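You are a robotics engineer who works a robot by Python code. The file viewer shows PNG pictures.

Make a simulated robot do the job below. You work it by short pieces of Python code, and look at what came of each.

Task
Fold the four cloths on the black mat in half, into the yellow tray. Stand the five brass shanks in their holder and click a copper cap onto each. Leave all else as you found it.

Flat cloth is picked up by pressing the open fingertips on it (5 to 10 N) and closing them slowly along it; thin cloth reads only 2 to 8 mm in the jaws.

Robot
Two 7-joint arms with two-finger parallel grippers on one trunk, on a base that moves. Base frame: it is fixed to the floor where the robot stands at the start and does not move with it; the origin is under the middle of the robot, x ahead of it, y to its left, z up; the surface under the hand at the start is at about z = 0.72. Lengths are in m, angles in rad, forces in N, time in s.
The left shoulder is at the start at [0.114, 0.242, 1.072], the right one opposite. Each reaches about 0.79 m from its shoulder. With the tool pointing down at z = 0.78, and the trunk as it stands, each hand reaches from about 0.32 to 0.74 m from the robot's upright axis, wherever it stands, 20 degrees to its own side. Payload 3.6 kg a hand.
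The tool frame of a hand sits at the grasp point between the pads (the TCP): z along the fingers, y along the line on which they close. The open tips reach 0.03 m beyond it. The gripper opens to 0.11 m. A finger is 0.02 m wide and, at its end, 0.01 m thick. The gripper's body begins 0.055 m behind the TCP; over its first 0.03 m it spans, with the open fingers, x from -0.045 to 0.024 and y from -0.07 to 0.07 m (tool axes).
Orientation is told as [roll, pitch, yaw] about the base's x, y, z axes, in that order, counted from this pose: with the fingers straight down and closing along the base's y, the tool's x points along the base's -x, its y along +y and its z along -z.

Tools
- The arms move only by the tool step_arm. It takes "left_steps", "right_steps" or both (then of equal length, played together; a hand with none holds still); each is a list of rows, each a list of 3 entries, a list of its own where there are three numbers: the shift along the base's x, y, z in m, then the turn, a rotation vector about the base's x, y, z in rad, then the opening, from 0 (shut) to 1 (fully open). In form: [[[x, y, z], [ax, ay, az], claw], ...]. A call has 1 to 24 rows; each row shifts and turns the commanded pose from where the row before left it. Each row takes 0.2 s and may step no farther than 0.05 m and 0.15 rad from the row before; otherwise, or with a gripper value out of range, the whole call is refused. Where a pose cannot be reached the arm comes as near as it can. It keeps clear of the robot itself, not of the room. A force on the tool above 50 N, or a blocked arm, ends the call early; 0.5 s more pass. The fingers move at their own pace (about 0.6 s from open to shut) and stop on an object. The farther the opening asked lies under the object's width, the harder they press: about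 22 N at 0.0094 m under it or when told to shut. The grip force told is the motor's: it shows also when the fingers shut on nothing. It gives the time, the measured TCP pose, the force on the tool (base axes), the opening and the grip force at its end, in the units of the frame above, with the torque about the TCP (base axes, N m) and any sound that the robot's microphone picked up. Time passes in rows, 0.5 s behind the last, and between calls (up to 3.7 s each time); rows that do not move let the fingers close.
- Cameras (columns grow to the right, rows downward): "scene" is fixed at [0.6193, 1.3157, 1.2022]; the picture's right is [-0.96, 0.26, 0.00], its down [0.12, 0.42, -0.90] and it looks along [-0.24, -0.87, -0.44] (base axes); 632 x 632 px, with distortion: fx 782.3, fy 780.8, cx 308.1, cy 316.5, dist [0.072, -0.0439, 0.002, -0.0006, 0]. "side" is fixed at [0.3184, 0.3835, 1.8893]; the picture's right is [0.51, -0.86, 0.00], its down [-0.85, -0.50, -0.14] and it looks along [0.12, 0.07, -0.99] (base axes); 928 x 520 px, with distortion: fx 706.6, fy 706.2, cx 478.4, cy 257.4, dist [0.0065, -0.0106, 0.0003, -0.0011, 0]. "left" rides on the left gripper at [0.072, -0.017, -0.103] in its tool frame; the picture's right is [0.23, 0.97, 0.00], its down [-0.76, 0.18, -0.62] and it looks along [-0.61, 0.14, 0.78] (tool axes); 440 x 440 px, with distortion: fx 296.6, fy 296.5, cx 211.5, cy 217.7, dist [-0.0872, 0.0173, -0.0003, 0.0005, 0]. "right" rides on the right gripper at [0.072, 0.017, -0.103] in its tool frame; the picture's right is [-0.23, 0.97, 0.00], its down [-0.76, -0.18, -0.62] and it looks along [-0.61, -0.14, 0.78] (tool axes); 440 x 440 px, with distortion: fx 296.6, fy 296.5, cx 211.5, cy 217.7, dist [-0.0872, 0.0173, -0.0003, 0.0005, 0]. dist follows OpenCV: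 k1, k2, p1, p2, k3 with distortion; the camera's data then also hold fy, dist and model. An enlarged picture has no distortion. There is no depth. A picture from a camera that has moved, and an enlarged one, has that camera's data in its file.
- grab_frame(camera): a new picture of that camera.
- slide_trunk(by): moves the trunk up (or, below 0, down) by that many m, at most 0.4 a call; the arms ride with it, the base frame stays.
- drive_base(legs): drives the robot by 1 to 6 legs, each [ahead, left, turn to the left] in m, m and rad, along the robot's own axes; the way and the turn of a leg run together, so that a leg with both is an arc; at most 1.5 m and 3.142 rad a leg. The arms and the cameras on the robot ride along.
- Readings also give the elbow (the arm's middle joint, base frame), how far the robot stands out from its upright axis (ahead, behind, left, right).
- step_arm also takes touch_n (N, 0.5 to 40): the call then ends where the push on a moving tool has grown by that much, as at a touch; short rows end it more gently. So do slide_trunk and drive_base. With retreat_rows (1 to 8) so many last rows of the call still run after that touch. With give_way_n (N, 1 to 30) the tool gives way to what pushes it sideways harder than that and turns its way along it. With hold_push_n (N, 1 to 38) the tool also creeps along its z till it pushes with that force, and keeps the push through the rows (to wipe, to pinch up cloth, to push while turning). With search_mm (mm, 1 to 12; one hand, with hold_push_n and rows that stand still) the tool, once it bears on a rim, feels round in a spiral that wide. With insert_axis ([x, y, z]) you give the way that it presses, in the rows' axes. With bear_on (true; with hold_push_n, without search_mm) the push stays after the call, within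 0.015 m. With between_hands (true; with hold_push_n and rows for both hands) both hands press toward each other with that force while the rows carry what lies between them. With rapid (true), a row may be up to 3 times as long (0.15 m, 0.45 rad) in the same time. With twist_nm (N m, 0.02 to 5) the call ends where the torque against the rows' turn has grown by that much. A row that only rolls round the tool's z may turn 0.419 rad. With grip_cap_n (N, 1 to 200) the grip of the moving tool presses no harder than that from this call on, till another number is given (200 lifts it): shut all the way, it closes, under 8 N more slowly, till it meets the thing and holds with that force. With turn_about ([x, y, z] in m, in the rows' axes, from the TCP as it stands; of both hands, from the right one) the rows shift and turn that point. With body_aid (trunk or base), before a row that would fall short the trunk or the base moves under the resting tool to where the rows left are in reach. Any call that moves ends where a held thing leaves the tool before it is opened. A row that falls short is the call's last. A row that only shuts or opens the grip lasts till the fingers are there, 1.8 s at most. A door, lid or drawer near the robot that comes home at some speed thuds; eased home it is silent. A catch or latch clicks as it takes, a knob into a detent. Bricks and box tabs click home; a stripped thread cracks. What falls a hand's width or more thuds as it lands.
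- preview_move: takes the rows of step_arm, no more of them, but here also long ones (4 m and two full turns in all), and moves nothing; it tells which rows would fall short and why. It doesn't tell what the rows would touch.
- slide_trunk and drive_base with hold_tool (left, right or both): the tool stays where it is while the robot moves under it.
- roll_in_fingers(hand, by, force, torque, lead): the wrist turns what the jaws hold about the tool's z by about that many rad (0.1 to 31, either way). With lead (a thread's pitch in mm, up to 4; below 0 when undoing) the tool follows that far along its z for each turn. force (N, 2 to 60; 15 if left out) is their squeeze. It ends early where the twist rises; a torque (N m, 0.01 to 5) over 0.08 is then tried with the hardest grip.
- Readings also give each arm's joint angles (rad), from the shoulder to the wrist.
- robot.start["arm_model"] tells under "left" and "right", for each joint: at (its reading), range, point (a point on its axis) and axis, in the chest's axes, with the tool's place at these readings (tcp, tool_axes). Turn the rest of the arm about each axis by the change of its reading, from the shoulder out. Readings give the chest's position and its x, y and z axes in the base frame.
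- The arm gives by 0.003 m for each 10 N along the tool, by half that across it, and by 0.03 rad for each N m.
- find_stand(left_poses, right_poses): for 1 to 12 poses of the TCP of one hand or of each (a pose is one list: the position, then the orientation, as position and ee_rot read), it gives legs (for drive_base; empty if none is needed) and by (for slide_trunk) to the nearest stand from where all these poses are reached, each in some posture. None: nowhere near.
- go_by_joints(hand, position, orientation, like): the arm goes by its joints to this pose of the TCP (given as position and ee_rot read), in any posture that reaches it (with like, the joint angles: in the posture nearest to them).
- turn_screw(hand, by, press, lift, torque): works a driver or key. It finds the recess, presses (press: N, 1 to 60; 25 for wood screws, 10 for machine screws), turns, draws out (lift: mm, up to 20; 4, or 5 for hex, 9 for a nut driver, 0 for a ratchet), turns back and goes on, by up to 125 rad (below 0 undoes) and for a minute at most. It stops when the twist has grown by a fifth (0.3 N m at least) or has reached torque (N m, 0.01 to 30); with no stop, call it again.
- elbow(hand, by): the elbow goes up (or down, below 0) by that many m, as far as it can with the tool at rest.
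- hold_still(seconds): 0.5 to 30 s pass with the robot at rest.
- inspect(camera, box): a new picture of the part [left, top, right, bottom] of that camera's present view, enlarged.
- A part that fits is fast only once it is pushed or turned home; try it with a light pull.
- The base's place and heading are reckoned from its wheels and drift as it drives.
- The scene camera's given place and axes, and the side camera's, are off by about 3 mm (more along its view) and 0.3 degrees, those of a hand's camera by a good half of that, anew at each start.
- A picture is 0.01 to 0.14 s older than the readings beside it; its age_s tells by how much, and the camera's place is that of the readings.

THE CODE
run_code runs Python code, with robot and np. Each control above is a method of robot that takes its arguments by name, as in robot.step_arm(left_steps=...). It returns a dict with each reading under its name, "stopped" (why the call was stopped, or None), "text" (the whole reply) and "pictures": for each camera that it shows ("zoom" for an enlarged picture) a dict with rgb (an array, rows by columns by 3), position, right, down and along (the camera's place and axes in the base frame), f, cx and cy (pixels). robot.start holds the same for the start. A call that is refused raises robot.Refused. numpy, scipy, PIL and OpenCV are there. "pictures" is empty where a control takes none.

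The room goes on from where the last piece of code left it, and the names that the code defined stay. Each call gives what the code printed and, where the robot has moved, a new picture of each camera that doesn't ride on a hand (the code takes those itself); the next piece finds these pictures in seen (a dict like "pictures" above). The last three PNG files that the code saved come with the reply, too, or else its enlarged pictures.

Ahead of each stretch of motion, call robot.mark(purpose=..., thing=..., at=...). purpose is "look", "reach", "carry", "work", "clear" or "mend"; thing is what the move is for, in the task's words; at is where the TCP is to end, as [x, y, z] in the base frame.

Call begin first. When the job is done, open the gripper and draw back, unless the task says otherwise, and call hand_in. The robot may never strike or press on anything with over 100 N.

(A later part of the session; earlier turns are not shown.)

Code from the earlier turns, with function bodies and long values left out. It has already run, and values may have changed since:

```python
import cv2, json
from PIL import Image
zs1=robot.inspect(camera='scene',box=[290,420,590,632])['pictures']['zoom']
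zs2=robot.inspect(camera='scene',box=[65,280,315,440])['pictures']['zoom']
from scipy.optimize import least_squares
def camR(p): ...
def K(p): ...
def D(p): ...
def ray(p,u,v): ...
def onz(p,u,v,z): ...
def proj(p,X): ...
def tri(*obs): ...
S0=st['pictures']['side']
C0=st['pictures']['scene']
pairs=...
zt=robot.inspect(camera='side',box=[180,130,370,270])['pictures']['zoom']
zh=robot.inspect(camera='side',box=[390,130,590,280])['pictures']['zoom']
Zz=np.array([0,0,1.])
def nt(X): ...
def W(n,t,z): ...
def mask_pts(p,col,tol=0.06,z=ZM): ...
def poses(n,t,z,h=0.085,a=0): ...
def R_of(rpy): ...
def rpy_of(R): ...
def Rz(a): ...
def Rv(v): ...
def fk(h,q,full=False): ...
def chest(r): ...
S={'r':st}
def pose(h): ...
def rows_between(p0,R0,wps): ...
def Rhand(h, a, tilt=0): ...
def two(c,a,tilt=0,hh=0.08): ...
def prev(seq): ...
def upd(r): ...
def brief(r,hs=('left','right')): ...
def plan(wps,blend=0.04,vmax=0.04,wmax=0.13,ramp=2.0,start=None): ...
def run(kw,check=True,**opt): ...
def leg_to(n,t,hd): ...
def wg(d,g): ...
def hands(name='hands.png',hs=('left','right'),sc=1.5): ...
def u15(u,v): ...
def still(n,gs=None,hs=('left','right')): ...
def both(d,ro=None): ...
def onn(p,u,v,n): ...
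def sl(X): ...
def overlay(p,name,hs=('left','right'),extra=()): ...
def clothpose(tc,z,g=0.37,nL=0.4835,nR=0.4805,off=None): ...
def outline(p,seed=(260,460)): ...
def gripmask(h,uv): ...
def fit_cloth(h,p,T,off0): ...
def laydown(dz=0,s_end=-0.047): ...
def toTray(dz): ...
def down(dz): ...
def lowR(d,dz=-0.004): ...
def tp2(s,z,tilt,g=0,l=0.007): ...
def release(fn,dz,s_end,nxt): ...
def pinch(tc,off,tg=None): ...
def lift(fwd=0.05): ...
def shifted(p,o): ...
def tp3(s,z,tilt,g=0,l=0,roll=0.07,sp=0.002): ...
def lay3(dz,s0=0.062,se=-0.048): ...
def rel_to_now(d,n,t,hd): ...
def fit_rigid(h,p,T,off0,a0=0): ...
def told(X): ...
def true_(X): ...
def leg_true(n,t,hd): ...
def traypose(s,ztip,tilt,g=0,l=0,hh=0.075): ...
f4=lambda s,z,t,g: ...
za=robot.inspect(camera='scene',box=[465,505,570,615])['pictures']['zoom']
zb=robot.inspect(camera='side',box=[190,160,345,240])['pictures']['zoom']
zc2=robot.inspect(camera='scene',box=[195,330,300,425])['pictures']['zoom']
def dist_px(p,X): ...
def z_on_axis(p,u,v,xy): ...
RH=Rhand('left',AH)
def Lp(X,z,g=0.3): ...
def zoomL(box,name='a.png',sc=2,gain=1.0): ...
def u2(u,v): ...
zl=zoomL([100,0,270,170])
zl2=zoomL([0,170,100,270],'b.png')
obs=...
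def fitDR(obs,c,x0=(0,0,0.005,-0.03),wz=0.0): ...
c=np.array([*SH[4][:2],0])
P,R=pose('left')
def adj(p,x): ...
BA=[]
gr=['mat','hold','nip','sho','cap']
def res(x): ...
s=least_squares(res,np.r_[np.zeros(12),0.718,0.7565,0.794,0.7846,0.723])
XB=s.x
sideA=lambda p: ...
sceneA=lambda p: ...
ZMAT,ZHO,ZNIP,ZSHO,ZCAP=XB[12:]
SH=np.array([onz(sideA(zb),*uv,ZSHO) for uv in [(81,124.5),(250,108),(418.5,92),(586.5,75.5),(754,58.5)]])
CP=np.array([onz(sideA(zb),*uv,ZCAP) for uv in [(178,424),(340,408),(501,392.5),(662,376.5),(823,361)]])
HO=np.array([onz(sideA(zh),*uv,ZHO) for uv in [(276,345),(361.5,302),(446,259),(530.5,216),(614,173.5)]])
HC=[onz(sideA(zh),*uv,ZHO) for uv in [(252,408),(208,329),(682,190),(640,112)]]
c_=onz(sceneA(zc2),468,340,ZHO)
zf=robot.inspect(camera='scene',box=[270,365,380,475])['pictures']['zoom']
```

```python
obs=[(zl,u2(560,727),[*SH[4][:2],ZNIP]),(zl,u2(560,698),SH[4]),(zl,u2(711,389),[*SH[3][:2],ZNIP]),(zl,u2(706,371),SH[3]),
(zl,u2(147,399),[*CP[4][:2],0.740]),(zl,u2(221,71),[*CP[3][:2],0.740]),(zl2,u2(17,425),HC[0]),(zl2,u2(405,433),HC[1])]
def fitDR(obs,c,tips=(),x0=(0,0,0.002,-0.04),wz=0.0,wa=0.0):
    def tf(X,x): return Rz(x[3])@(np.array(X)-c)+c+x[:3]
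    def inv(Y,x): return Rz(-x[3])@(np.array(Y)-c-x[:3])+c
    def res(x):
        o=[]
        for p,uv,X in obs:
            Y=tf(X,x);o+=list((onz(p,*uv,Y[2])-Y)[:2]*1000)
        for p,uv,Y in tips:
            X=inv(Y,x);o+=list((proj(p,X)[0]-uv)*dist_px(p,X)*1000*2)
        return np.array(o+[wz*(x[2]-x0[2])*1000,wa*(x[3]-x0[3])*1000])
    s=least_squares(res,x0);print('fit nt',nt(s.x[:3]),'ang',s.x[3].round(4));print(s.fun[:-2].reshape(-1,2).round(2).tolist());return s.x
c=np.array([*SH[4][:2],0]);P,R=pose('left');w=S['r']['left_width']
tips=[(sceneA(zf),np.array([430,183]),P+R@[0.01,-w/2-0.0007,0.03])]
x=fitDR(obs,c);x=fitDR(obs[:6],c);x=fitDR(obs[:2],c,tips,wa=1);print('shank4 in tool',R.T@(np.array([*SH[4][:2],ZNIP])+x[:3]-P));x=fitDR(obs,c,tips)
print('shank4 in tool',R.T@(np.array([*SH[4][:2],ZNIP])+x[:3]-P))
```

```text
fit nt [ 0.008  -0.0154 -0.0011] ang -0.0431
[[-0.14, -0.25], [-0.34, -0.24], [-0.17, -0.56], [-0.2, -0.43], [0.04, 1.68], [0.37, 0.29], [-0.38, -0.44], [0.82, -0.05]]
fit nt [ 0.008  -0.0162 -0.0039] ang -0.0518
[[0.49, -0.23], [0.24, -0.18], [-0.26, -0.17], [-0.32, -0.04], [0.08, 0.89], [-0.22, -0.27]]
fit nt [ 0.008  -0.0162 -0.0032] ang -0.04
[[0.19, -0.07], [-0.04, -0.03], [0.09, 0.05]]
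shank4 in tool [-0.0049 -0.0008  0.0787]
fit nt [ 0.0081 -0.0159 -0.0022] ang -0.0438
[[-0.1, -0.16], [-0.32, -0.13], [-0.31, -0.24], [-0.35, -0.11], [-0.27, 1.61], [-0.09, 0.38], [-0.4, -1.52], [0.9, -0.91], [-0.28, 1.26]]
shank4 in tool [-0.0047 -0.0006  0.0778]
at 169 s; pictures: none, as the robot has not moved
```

```python
DR={'a':-0.043,'p_true':c.copy(),'p_told':c+W(0.008,-0.016,-0.0025)}
RT=Rz(DR['a'])@RH
def L(p,g,R=None): return {'left':(np.array(p,float),RT if R is None else R,g)}
ZG=ZNIP-0.0035
g4=told([*SH[4][:2],ZG])
robot.mark(purpose='reach',thing=S['thing'],at=list(g4))
r=run(plan([L(g4+0.05*Zz,0.29),L(g4,0.29)],vmax=0.025,blend=0.015));brief(r,['left'])
def toolpts(z,pts,name='a.png',sc=2,gain=1.0):
    im=cv2.resize(np.clip(z['rgb']*gain,0,255).astype(np.uint8),None,fx=sc,fy=sc,interpolation=cv2.INTER_CUBIC)
    for u,v in (proj(z,pts)+0.5)*sc-0.5: cv2.circle(im,(int(round(u)),int(round(v))),1,(0,255,255),-1)
    Image.fromarray(im).save(name)
def circ(c,r,R=np.eye(3),n=24): return [np.array(c)+R@[r*np.cos(a),r*np.sin(a),0] for a in np.linspace(0,2*np.pi,n,endpoint=False)]
zl=zoomL([140,110,300,270],None);P,R=pose('left')
toolpts(zl,circ(P+R@[0,0,-0.0035],0.004,R)+circ(P+R@[0,0,0.006],0.008,R)+circ(P+R@[0,0,0.066],0.008,R))
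zf=robot.inspect(camera='scene',box=[270,415,380,525])['pictures']['zoom'];Image.fromarray(np.clip(zf['rgb']*1.5,0,255).astype(np.uint8)).save('b.png')
```

```text
t 171.0 stopped: None base [-0.0046, 0.2312, 0.034] nt [0.1151 0.2005]
  left nt [0.7914 0.4027 0.7889] rot [0.0, 0.0, -0.787] F [0.2, -0.4, 0.0] w 0.0322 gf 0.0 elbow [0.5502 0.5641 0.987 ]
  > left joints allow a turn about the tool's z of: [3.142, -2.967]
at 171 s; pictures: scene, side, a.png, b.png
```

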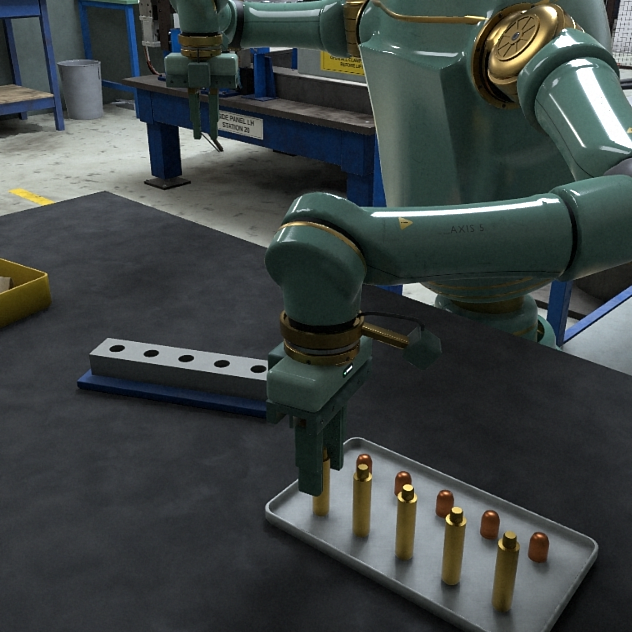

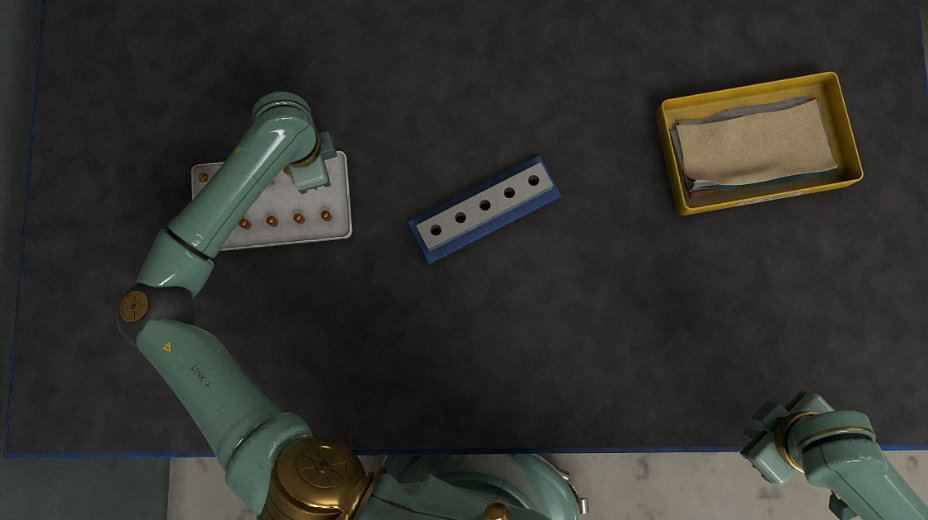

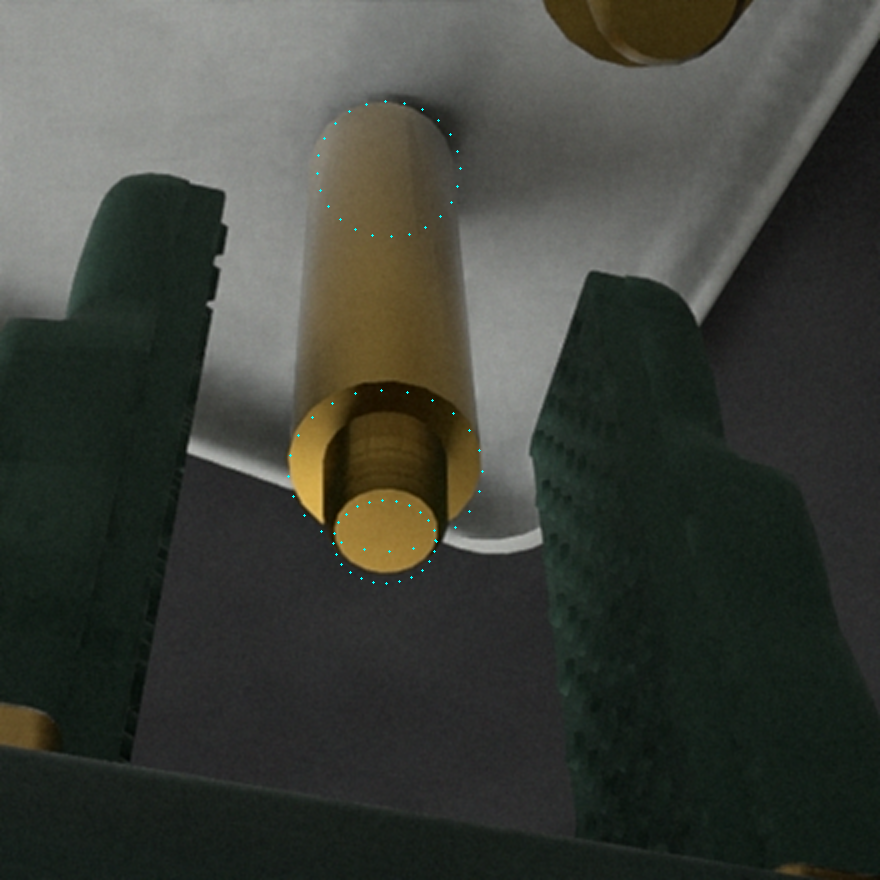

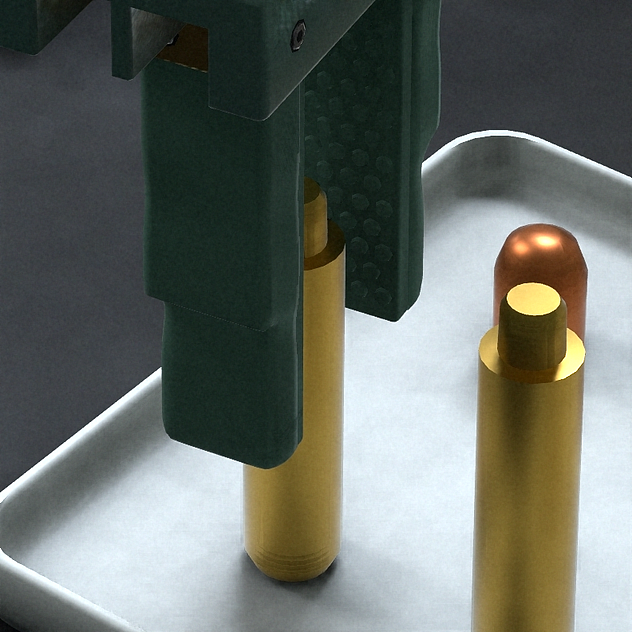

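```python
r=run(still(1,[0],hs=('left',)),check=False);brief(r,['left'])
h4=told([*HO[4][:2],ZHO+0.068+0.009])
robot.mark(purpose='carry',thing=S['thing'],at=list(h4-0.036*Zz))
p0=pose('left')[0]
r=run(plan([L([*p0[:2],0.852],0),L([*h4[:2],0.852],0),L(h4,0)],vmax=0.04,blend=[0.03,0.012]));brief(r,['left'])
zl=zoomL([120,20,320,220],None);P,R=pose('left')
toolpts(zl,circ(P+R@[0,0,-0.0035],0.004,R)+circ(P+R@[0,0,0.066],0.008,R)+sum([circ(told(HO[i]),0.009) for i in (2,3,4)],[]))
zf=robot.inspect(camera='scene',box=[70,280,180,390])['pictures']['zoom'];Image.fromarray(np.clip(zf['rgb']*1.5,0,255).astype(np.uint8)).save('b.png')
```

```text
t 171.5 stopped: None base [-0.0046, 0.2312, 0.034] nt [0.1151 0.2005]
  left nt [0.7906 0.4026 0.789 ] rot [-0.002, 0.0, -0.796] F [-0.9, -0.4, 1.4] w 0.0148 gf 22.3 elbow [0.5502 0.5641 0.987 ]
  > left joints allow a turn about the tool's z of: [3.142, -2.967]
t 174.5 stopped: None base [-0.0046, 0.2312, 0.034] nt [0.1151 0.2005]
  left nt [0.7585 0.0523 0.8351] rot [0.007, 0.0, -0.792] F [0.5, -0.1, -1.1] w 0.0148 gf 22.2 elbow [0.6258 0.3055 0.9718]
  > left joints allow a turn about the tool's z of: [3.84, -2.443]
at 175 s; pictures: scene, side, a.png, b.png
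```

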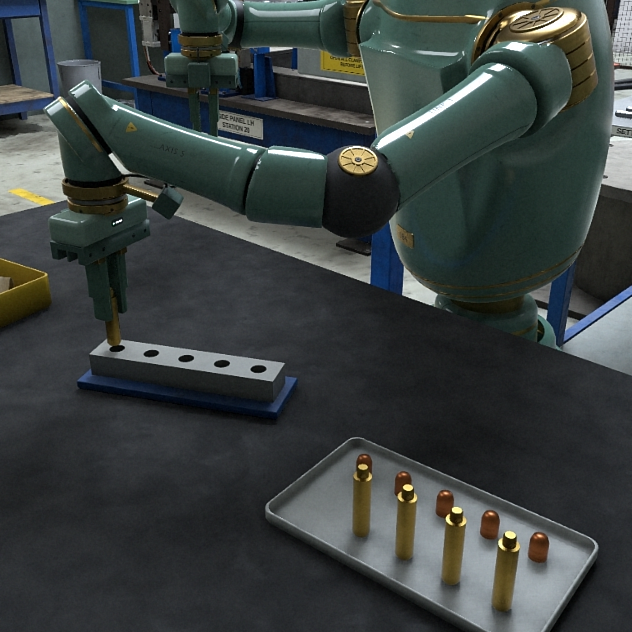

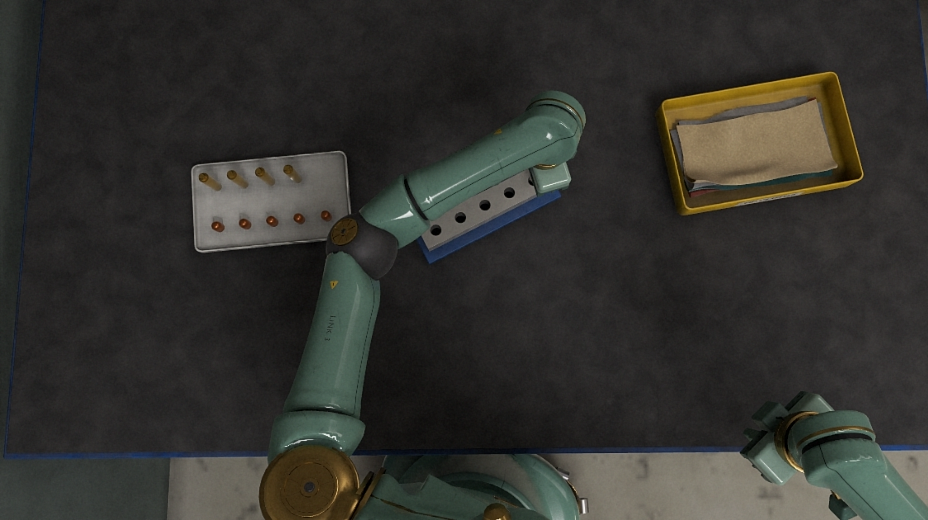

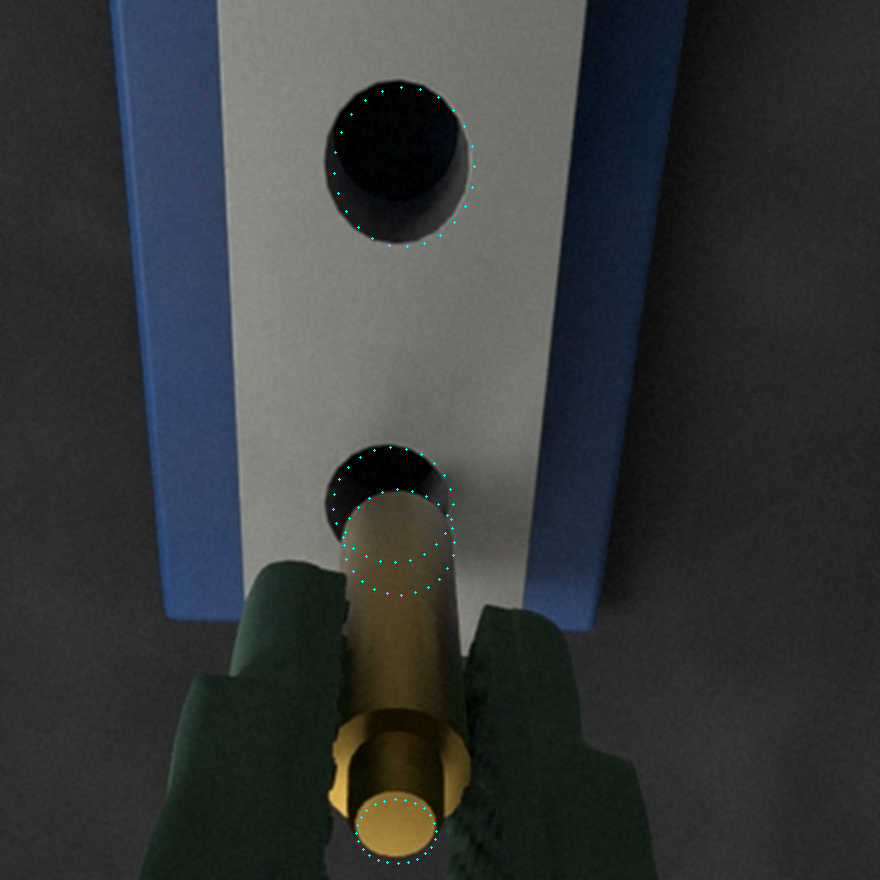

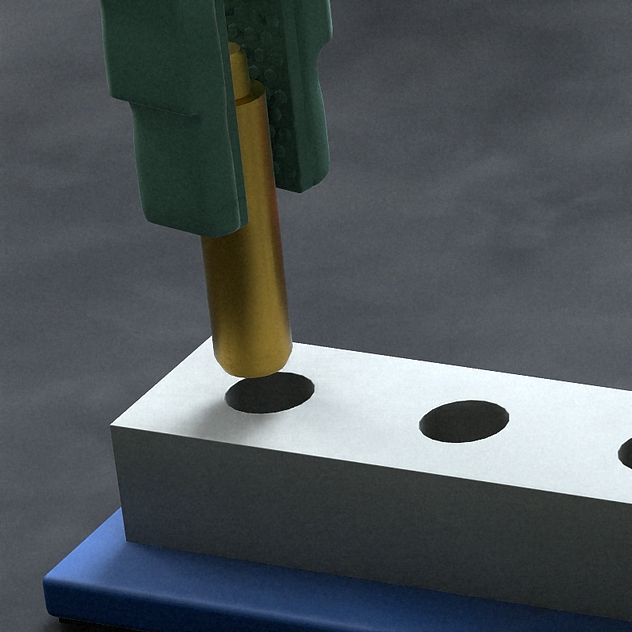

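```python
zt_=ZHO-0.0025
e3=onz(zl,*u2(397,161.5),zt_)-told(HO[3]);e4=onz(zl,*u2(387,502),zt_)-told(HO[4]);print(nt(e3),nt(e4))
EH=(e3+e4)/2
P,R=pose('left');foot=P+R@[0.0003,0,0.068];d=told(HO[4])+EH-foot;print('foot to hole',nt(d))
def rowsL(ds,g): return {'left_steps':[[list(map(float,v)),[0,0,0],float(g)] for v in ds]}
r=run(rowsL([[d[0],d[1],-0.003]]+[[0,0,-0.005]]*7+[[0,0,-0.003]],0),check=False,touch_n=4);brief(r,['left'])
zf=robot.inspect(camera='scene',box=[70,280,180,390])['pictures']['zoom'];Image.fromarray(np.clip(zf['rgb']*1.5,0,255).astype(np.uint8)).save('b.png')
```

```text
[-0.0012  0.0004 -0.    ] [-0.0011  0.0002 -0.    ]
foot to hole [-0.0023  0.0004 -0.0094]
t 176.9 stopped: stopped in row 9 (left hand): the force on the tool changed by as much as was asked; the commanded pose now lies on the row's line, as far along as the tool got base [-0.0046, 0.2312, 0.034] nt [0.1151 0.2005]
  left nt [0.7562 0.054  0.7998] rot [0.005, 0.0, -0.791] F [0.7, -0.5, -0.4] w 0.0148 gf 22.4 elbow [0.6187 0.3074 0.9531]
  > left joints allow a turn about the tool's z of: [3.665, -2.443]
  > stopped in row 9 (left hand): the force on the tool changed by as much as was asked; the commanded pose now lies on the row's line, as far along as the tool got
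at 177 s; pictures: scene, side, b.png
```

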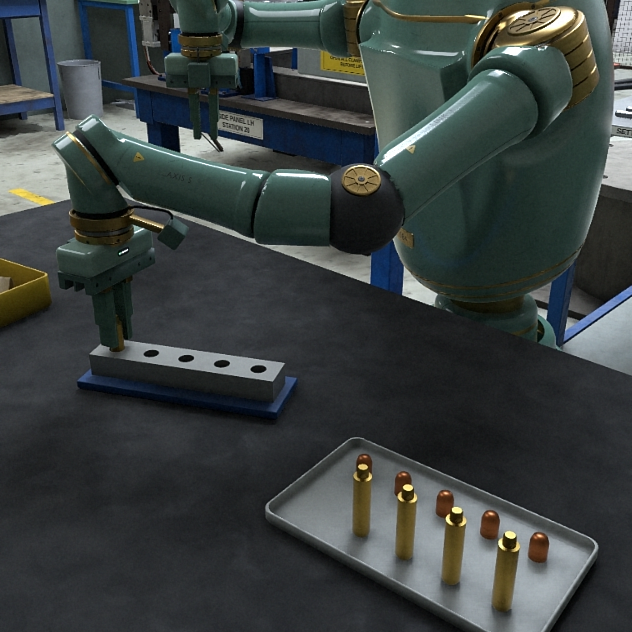

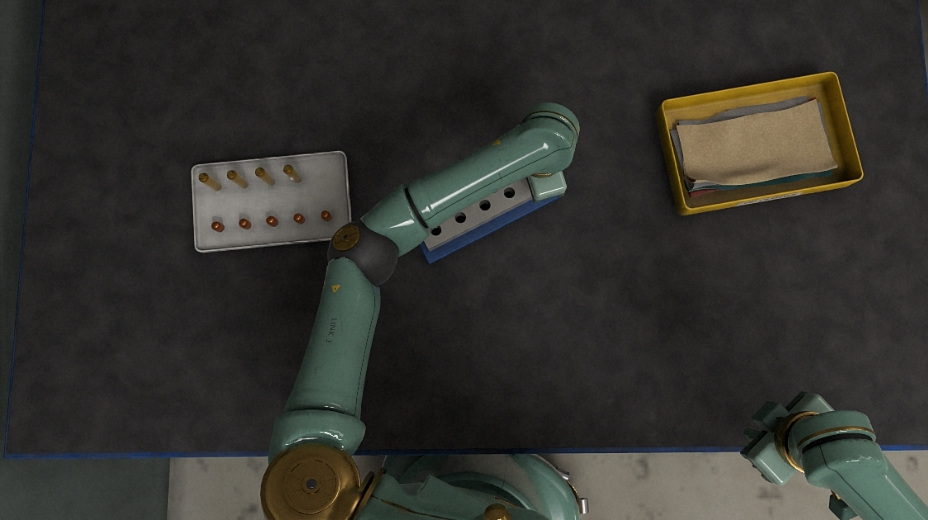

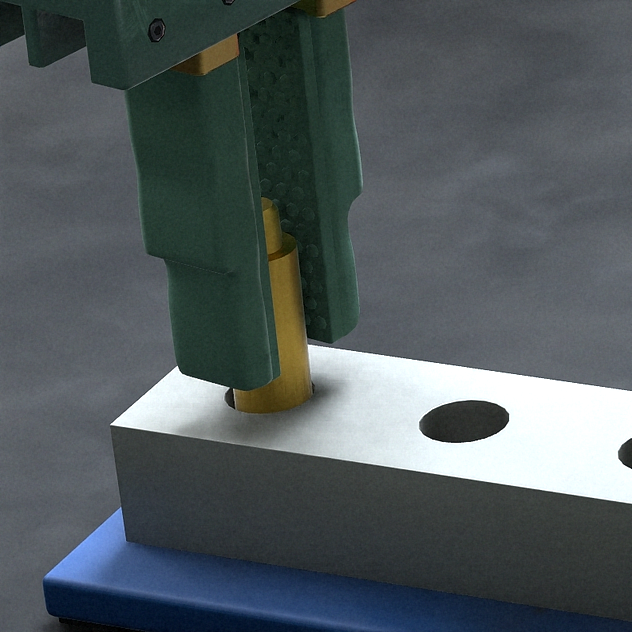

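```python
ZUP=0.850
def release_and_reach(tg,gopen=0.29,zup=ZUP,thing=None,nxt=None):
    p0=pose('left')[0]
    robot.mark(purpose='clear',thing=thing or S['thing'],at=[p0[0],p0[1],zup])
    r=run(still(1,[gopen],hs=('left',)),check=False)
    robot.mark(purpose='reach',thing=nxt or S['thing'],at=list(tg))
    kw=plan([L([*p0[:2],zup+0.008],gopen),L([*tg[:2],zup+0.008],gopen),L(tg,gopen)],vmax=0.042,blend=0.022)
    r=run(kw);brief(r,['left']);return r
def fetch_shank(i,corr=np.zeros(3)):
    release_and_reach(told([*SH[i][:2],ZG])+corr)
    z=zoomL([140,110,300,270],None);P,R=pose('left')
    toolpts(z,circ(P+R@[0,0,-0.0035],0.004,R)+circ(P+R@[0,0,0.006],0.008,R)+circ(P+R@[0,0,0.066],0.008,R),'a.png',sc=1.5)
def carry_shank(i,corr):
    r=run(still(1,[0],hs=('left',)),check=False);brief(r,['left'])
    assert 0.013<r['left_width']<0.017
    hh=told([*HO[i][:2],ZHO+0.068+0.008])+corr
    robot.mark(purpose='carry',thing=S['thing'],at=[hh[0],hh[1],0.80])
    p0=pose('left')[0]
    r=run(plan([L([*p0[:2],0.852],0),L([*hh[:2],0.852],0),L(hh,0)],vmax=0.04,blend=[0.03,0.012]));brief(r,['left'])
    z=zoomL([120,20,320,220],None);P,R=pose('left')
    toolpts(z,circ(P+R@[0,0,-0.0035],0.004,R)+circ(P+R@[0,0,0.066],0.008,R)+sum([circ(told(HO[j])+corr,0.009) for j in range(max(0,i-1),i+1)],[]),'b.png')
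    u,v=proj(sceneA(C0),HO[i])[0]
    zf=robot.inspect(camera='scene',box=[int(u-55),int(v-70),int(u+55),int(v+40)])['pictures']['zoom'];Image.fromarray(np.clip(zf['rgb']*1.5,0,255).astype(np.uint8)).save('c.png')
    return z,zf
fetch_shank(3)
zl,zf=carry_shank(3,EH)
```

```text
t 180.6 stopped: None base [-0.0046, 0.2312, 0.034] nt [0.1151 0.2005]
  left nt [0.7883 0.4472 0.788 ] rot [-0.002, -0.002, -0.796] F [0.5, -0.4, 0.1] w 0.0318 gf 0.1 elbow [0.5362 0.5856 1.013 ]
  > left joints allow a turn about the tool's z of: [2.967, -3.142]
t 181.2 stopped: None base [-0.0046, 0.2312, 0.034] nt [0.1151 0.2005]
  left nt [0.7886 0.447  0.7886] rot [-0.002, -0.002, -0.796] F [0.3, -0.4, 0.2] w 0.0148 gf 22.0 elbow [0.5362 0.5856 1.013 ]
  > left joints allow a turn about the tool's z of: [2.967, -3.142]
t 184.3 stopped: None base [-0.0046, 0.2312, 0.034] nt [0.1151 0.2005]
  left nt [0.7369 0.0937 0.8337] rot [0.0, 0.0, -0.791] F [0.4, -0.6, -1.5] w 0.0148 gf 22.3 elbow [0.6275 0.3568 0.9671]
  > left joints allow a turn about the tool's z of: [4.014, -2.443]
at 184 s; pictures: scene, side, a.png, b.png, c.png
```

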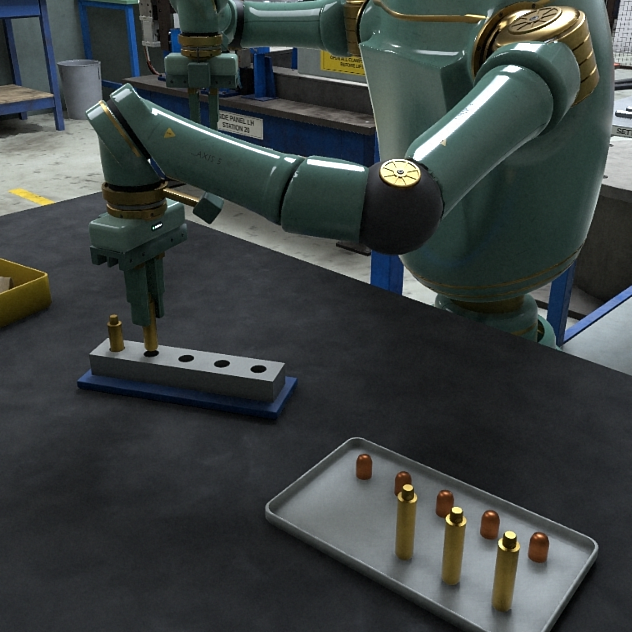

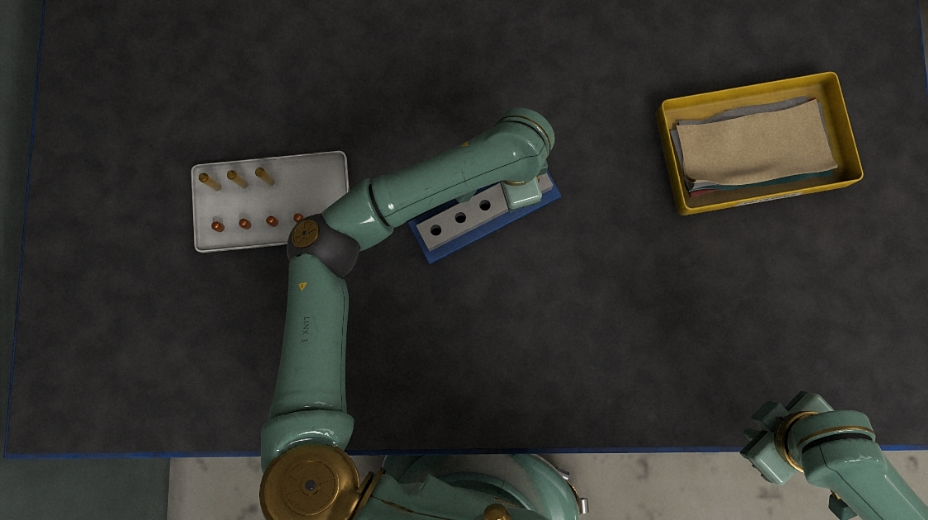

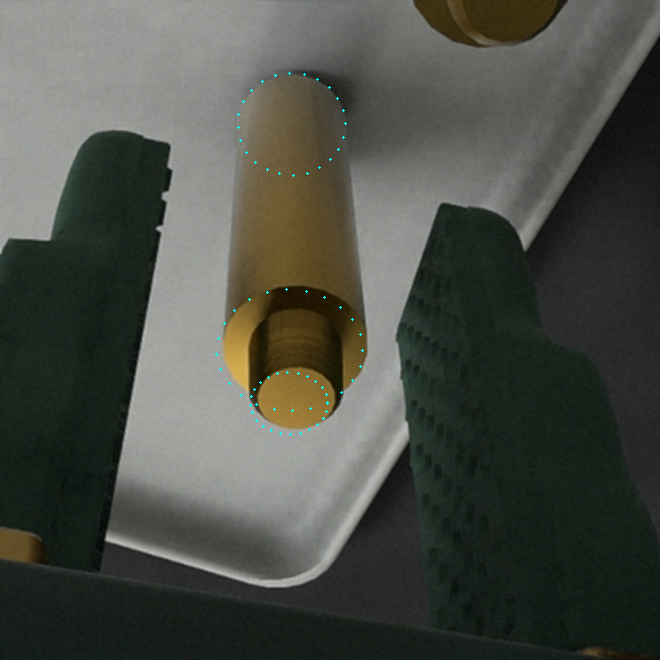

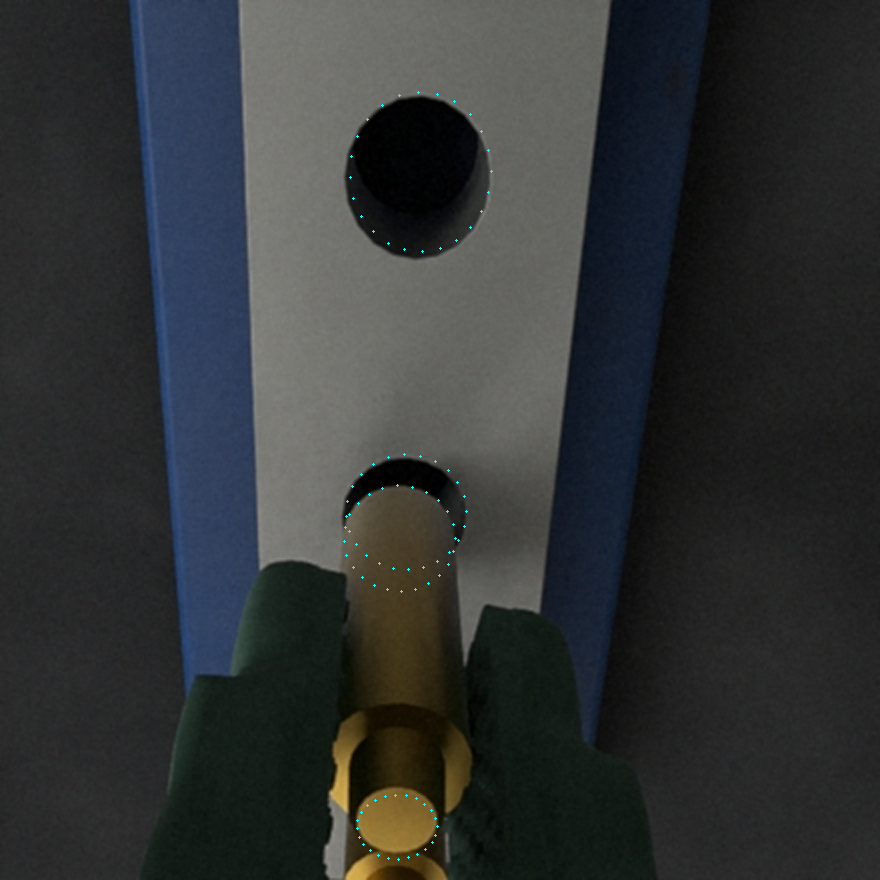

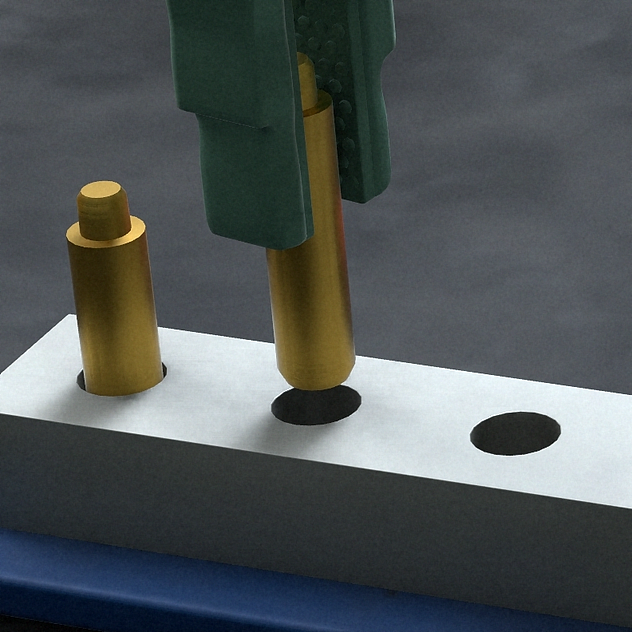

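```python
def insert(i,hole):
    P,R=pose('left');foot=P+R@[0.0002,0,0.068];d=hole-foot;print('foot to hole',nt(d))
    n=P[2]-0.7985
    r=run(rowsL([[d[0],d[1],-0.003]]+[[0,0,-(n-0.003)/6]]*6+[[0,0,-0.002]],0),check=False,touch_n=4);brief(r,['left'])
    assert r['left_position'][2]<0.803
    return r
h3=onz(zl,*u2(403.5,516),zt_);h2=onz(zl,*u2(417,177),zt_);print(nt(h3-told(HO[3])),nt(h2-told(HO[2])))
EH=h3-told(HO[3])
insert(3,h3)
fetch_shank(2)
zl,zf=carry_shank(2,EH)
```

```text
[-0.0013 -0.0002 -0.    ] [-0.0013 -0.0001 -0.    ]
foot to hole [ 0.0009 -0.0005 -0.008 ]
t 186.6 stopped: stopped in row 8 (left hand): the force on the tool changed by as much as was asked; the commanded pose now lies on the row's line, as far along as the tool got base [-0.0046, 0.2312, 0.034] nt [0.1151 0.2005]
  left nt [0.7382 0.0931 0.7996] rot [-0.002, -0.002, -0.791] F [0.4, -0.5, -0.6] w 0.0148 gf 21.7 elbow [0.6183 0.3531 0.9439]
  > left joints allow a turn about the tool's z of: [3.84, -2.443]
  > stopped in row 8 (left hand): the force on the tool changed by as much as was asked; the commanded pose now lies on the row's line, as far along as the tool got
t 190.8 stopped: None base [-0.0046, 0.2312, 0.034] nt [0.1151 0.2005]
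  left nt [0.7862 0.4918 0.7892] rot [0.0, 0.003, -0.796] F [0.5, -0.4, 0.0] w 0.0318 gf 0.0 elbow [0.5231 0.6003 1.0328]
  > left joints allow a turn about the tool's z of: [2.618, -3.316]
t 191.3 stopped: None base [-0.0046, 0.2312, 0.034] nt [0.1151 0.2005]
  left nt [0.7865 0.4917 0.7895] rot [0.0, 0.005, -0.796] F [0.3, -0.6, -0.4] w 0.0148 gf 22.0 elbow [0.5237 0.5997 1.033 ]
  > left joints allow a turn about the tool's z of: [2.618, -3.316]
t 194.4 stopped: None base [-0.0046, 0.2312, 0.034] nt [0.1151 0.2005]
  left nt [0.7179 0.134  0.8333] rot [0.0, -0.003, -0.791] F [0.6, -0.1, -1.4] w 0.0148 gf 21.9 elbow [0.6215 0.4013 0.9622]
  > left joints allow a turn about the tool's z of: [4.014, -2.269]
at 194 s; pictures: scene, side, a.png, b.png, c.png
```

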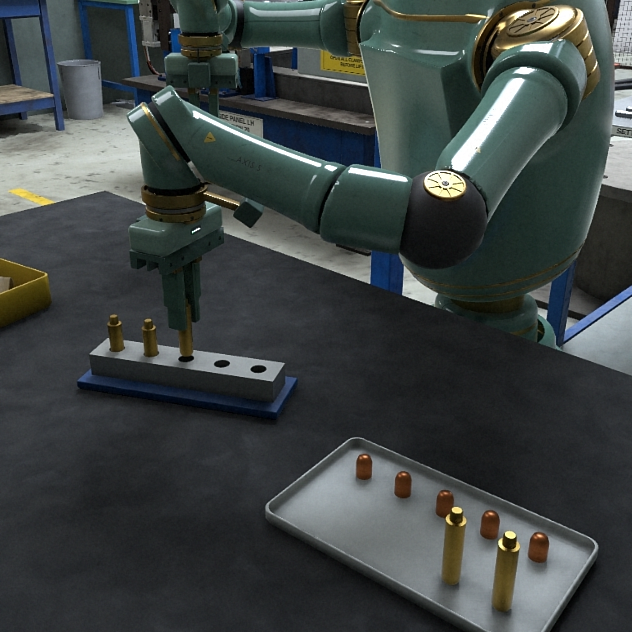

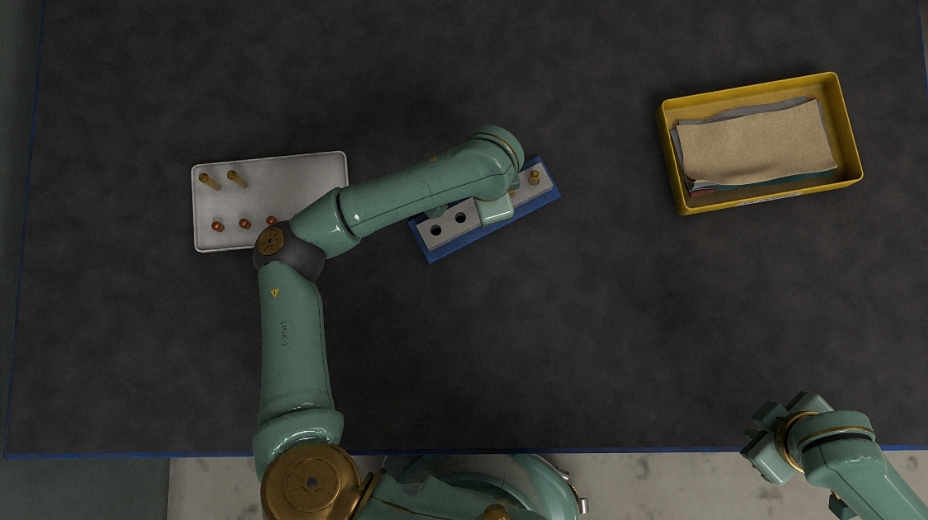

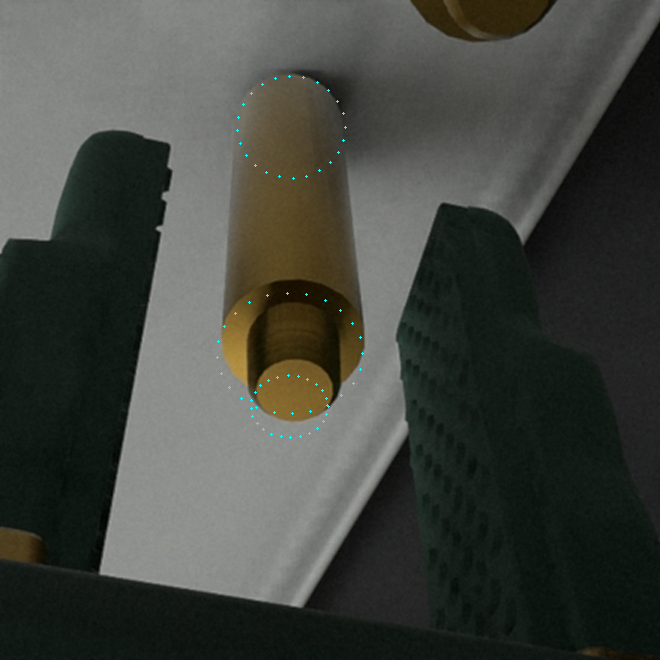

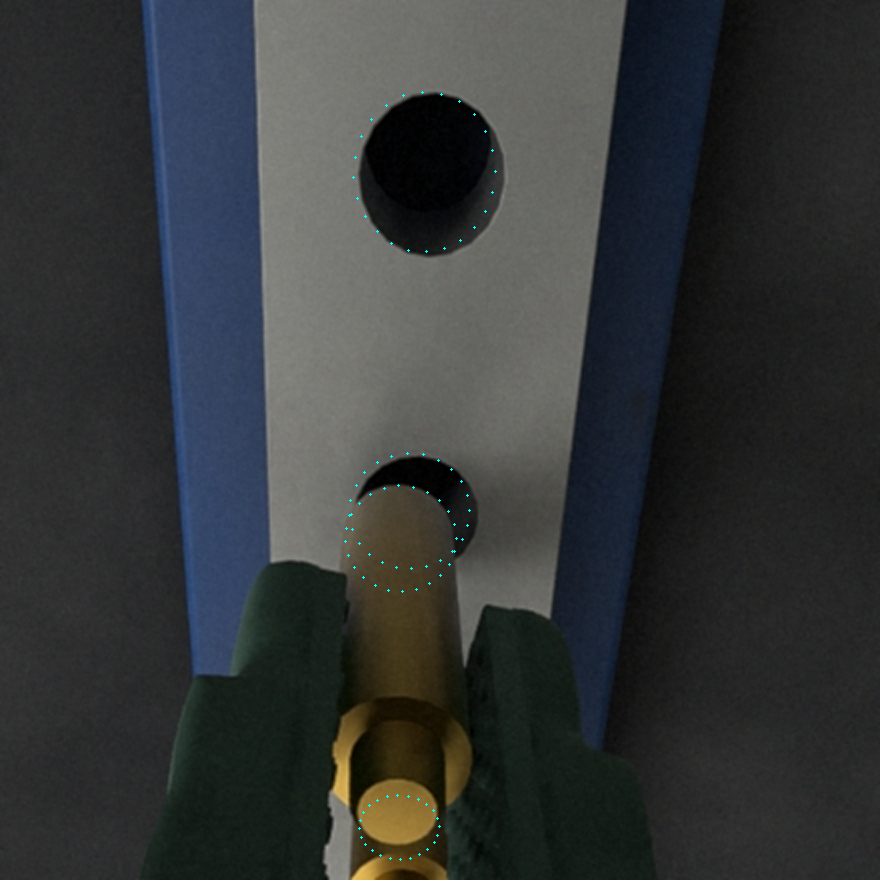

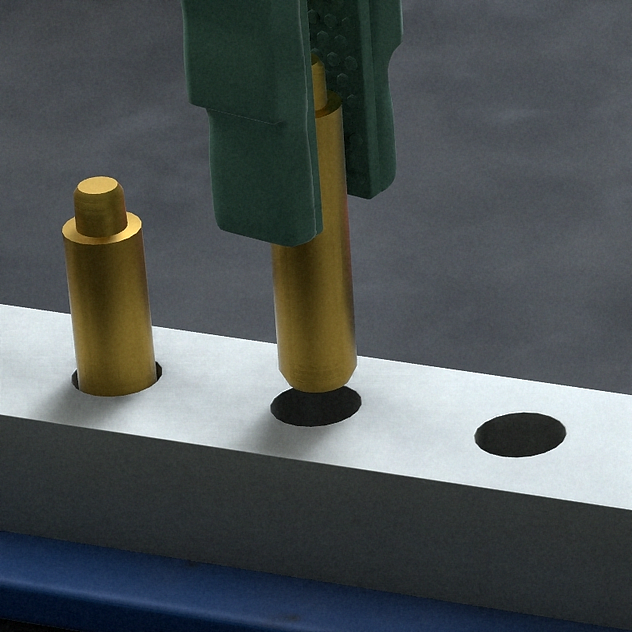

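```python
h2=onz(zl,*u2(416,514),zt_);h1=onz(zl,*u2(432,174),zt_);print(nt(h2-told(HO[2])),nt(h1-told(HO[1])))
EH=h2-told(HO[2])
insert(2,h2)
fetch_shank(1,W(0.0003,0.0005,-0.001))
zl,zf=carry_shank(1,EH)
```

```text
[-0.0003  0.0001 -0.    ] [-0.0004  0.0003 -0.    ]
foot to hole [ 0.0022  0.0007 -0.0076]
t 196.6 stopped: stopped in row 8 (left hand): the force on the tool changed by as much as was asked; the commanded pose now lies on the row's line, as far along as the tool got base [-0.0046, 0.2312, 0.034] nt [0.1151 0.2005]
  left nt [0.7208 0.135  0.8009] rot [0.0, -0.003, -0.789] F [0.7, -0.9, -1.2] w 0.0148 gf 21.6 elbow [0.6144 0.401  0.943 ]
  > left joints allow a turn about the tool's z of: [4.014, -2.269]
  > stopped in row 8 (left hand): the force on the tool changed by as much as was asked; the commanded pose now lies on the row's line, as far along as the tool got
t 200.5 stopped: None base [-0.0046, 0.2312, 0.034] nt [0.1151 0.2005]
  left nt [0.7844 0.5375 0.7877] rot [-0.002, -0.002, -0.794] F [0.4, -0.7, -0.3] w 0.0318 gf 0.1 elbow [0.5134 0.6096 1.0509]
  > left joints allow a turn about the tool's z of: [2.443, -3.491]
t 201.1 stopped: None base [-0.0046, 0.2312, 0.034] nt [0.1151 0.2005]
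  left nt [0.7842 0.5366 0.7877] rot [0.0, 0.0, -0.794] F [0.3, -0.5, 0.3] w 0.0148 gf 21.9 elbow [0.5134 0.6096 1.0509]
  > left joints allow a turn about the tool's z of: [2.443, -3.491]
t 204.1 stopped: stopped in row 12 (left hand): the held thing left the tool; the commanded pose is now the measured one base [-0.0046, 0.2312, 0.034] nt [0.1151 0.2005]
  left nt [0.703  0.1821 0.8451] rot [0.005, -0.002, -0.8] F [0.2, -0.5, -0.4] w 0.0 gf 17.5 elbow [0.6126 0.4508 0.9732]
  > left joints allow a turn about the tool's z of: [4.189, -2.269]
  > stopped in row 12 (left hand): the held thing left the tool; the commanded pose is now the measured one
at 205 s; pictures: scene, side, a.png, b.png, c.png
```

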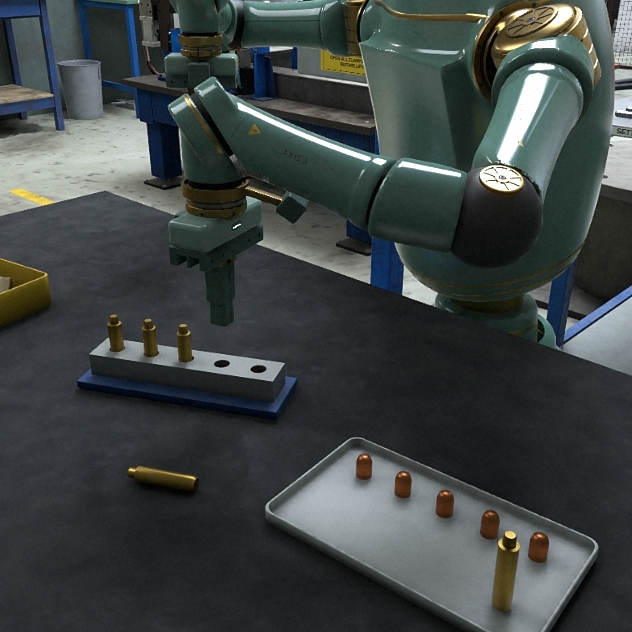

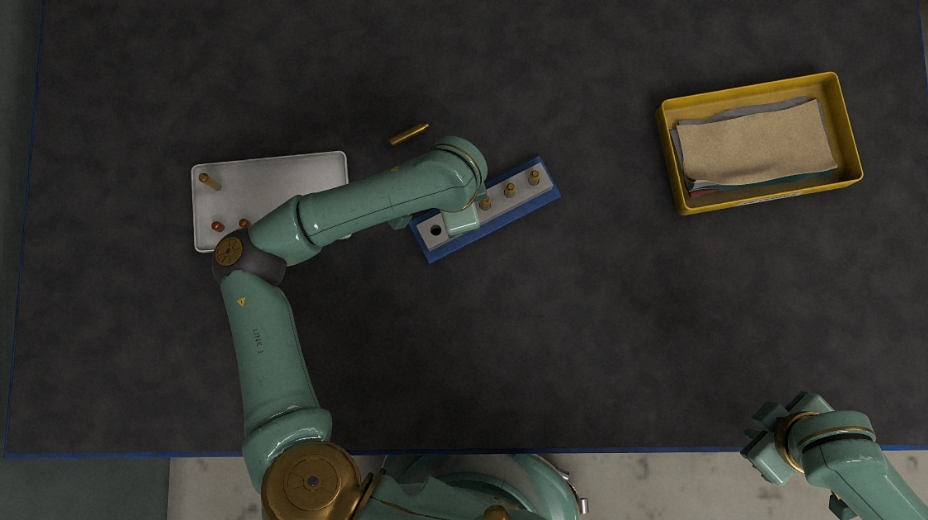

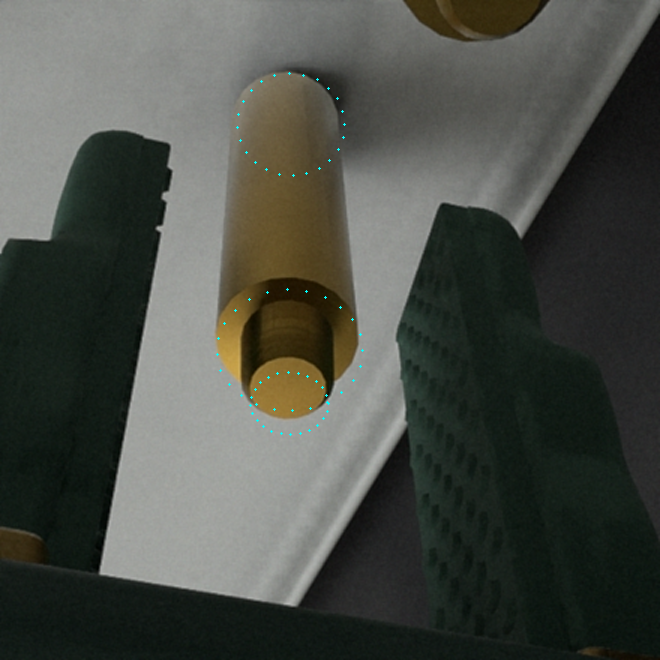

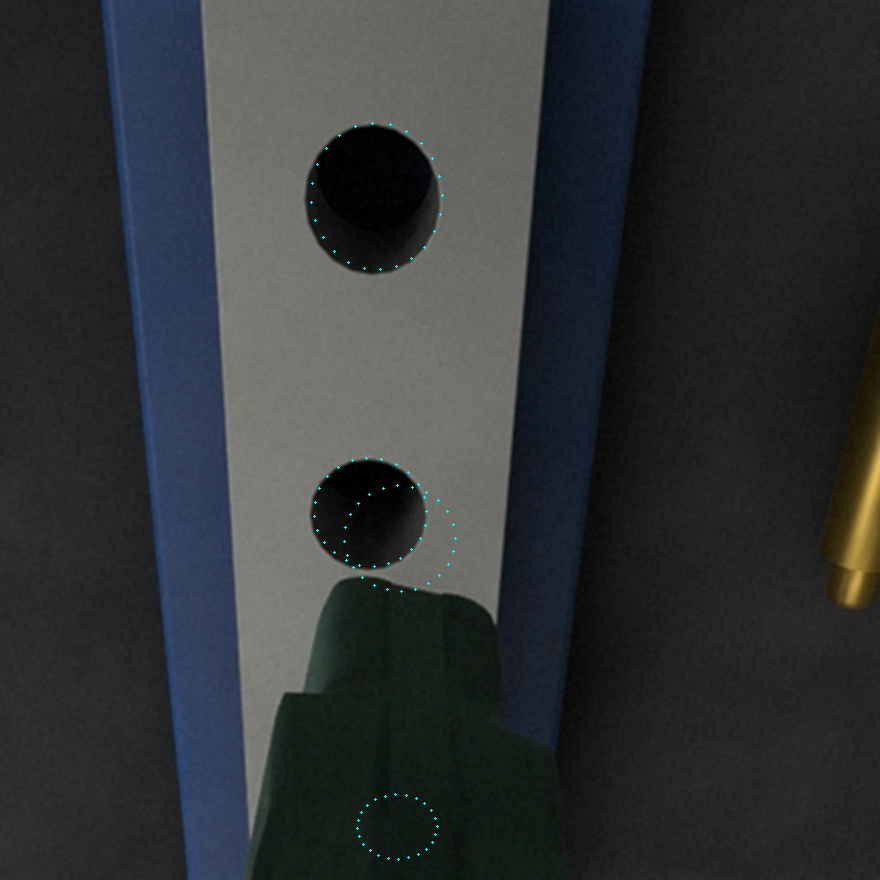

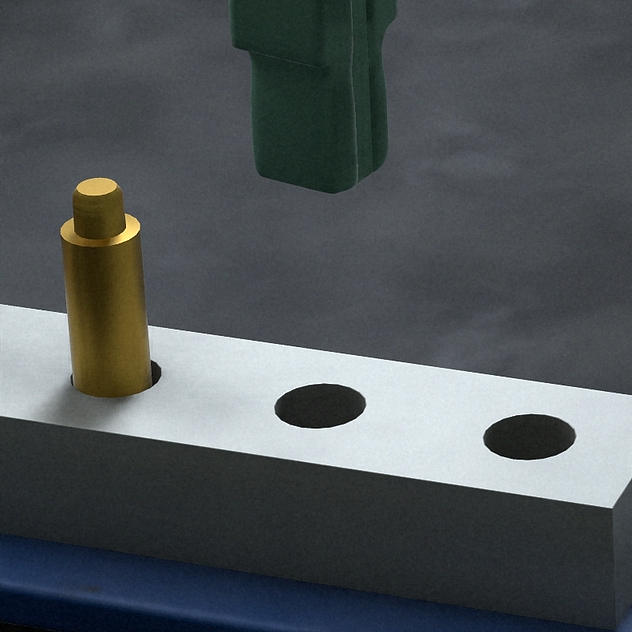

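```python
print(S['r']['text'])
zA=robot.inspect(camera='side',box=[370,100,450,165])['pictures']['zoom']
zB=robot.inspect(camera='scene',box=[110,425,215,530])['pictures']['zoom']
zC=robot.inspect(camera='scene',box=[65,280,315,440])['pictures']['zoom']
Image.fromarray(np.clip(zA['rgb']*1.6,0,255).astype(np.uint8)).save('a.png');Image.fromarray(np.clip(zB['rgb']*1.4,0,255).astype(np.uint8)).save('b.png')
Image.fromarray(np.hstack([zC['rgb'],zs2['rgb']])).save('c.png')
```

```text
time: 204.1
left_position: [0.5088, 0.5182, 0.8451]
left_ee_rot: [0.005, -0.002, -0.8]
left_wrist_force: [0.2, -0.5, -0.4]
left_wrist_torque: [0.05, 0.03, -0.01]
left_width: 0.0
left_grasp_force: 17.5
left_joint angles: [1.306, 0.859, -0.977, 1.841, 2.112, -2.29, 0.845]
left_elbow: [0.2929, 0.7019, 0.9732]
right_position: [0.4221, 0.0027, 0.9292]
right_ee_rot: [-0.002, 0.0, 1.237]
right_wrist_force: [-0.5, 0.0, -0.2]
right_wrist_torque: [0.01, -0.06, 0.01]
right_width: 0.0163
right_grasp_force: 0.0
right_joint angles: [1.679, 1.031, -1.206, 2.265, 2.466, -2.257, 0.838]
right_elbow: [0.309, -0.2548, 1.0531]
left joints allow a turn about the tool's z of: [4.189, -2.269]
trunk travel left (down, up): [-0.19, 0.573]
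robot x, y, heading: [-0.0046, 0.2312, 0.034]
stands out: [0.58, 0.32, 0.54, 0.56]
chest position: [0.0903, 0.2328, 1.0766]
chest axes: [[0.964, 0.0323, -0.2641], [-0.0335, 0.9994, 0.0], [0.2639, 0.0089, 0.9645]]
stopped in row 12 (left hand): the held thing left the tool; the commanded pose is now the measured one
at 208 s; pictures: a.png, b.png, c.png
```

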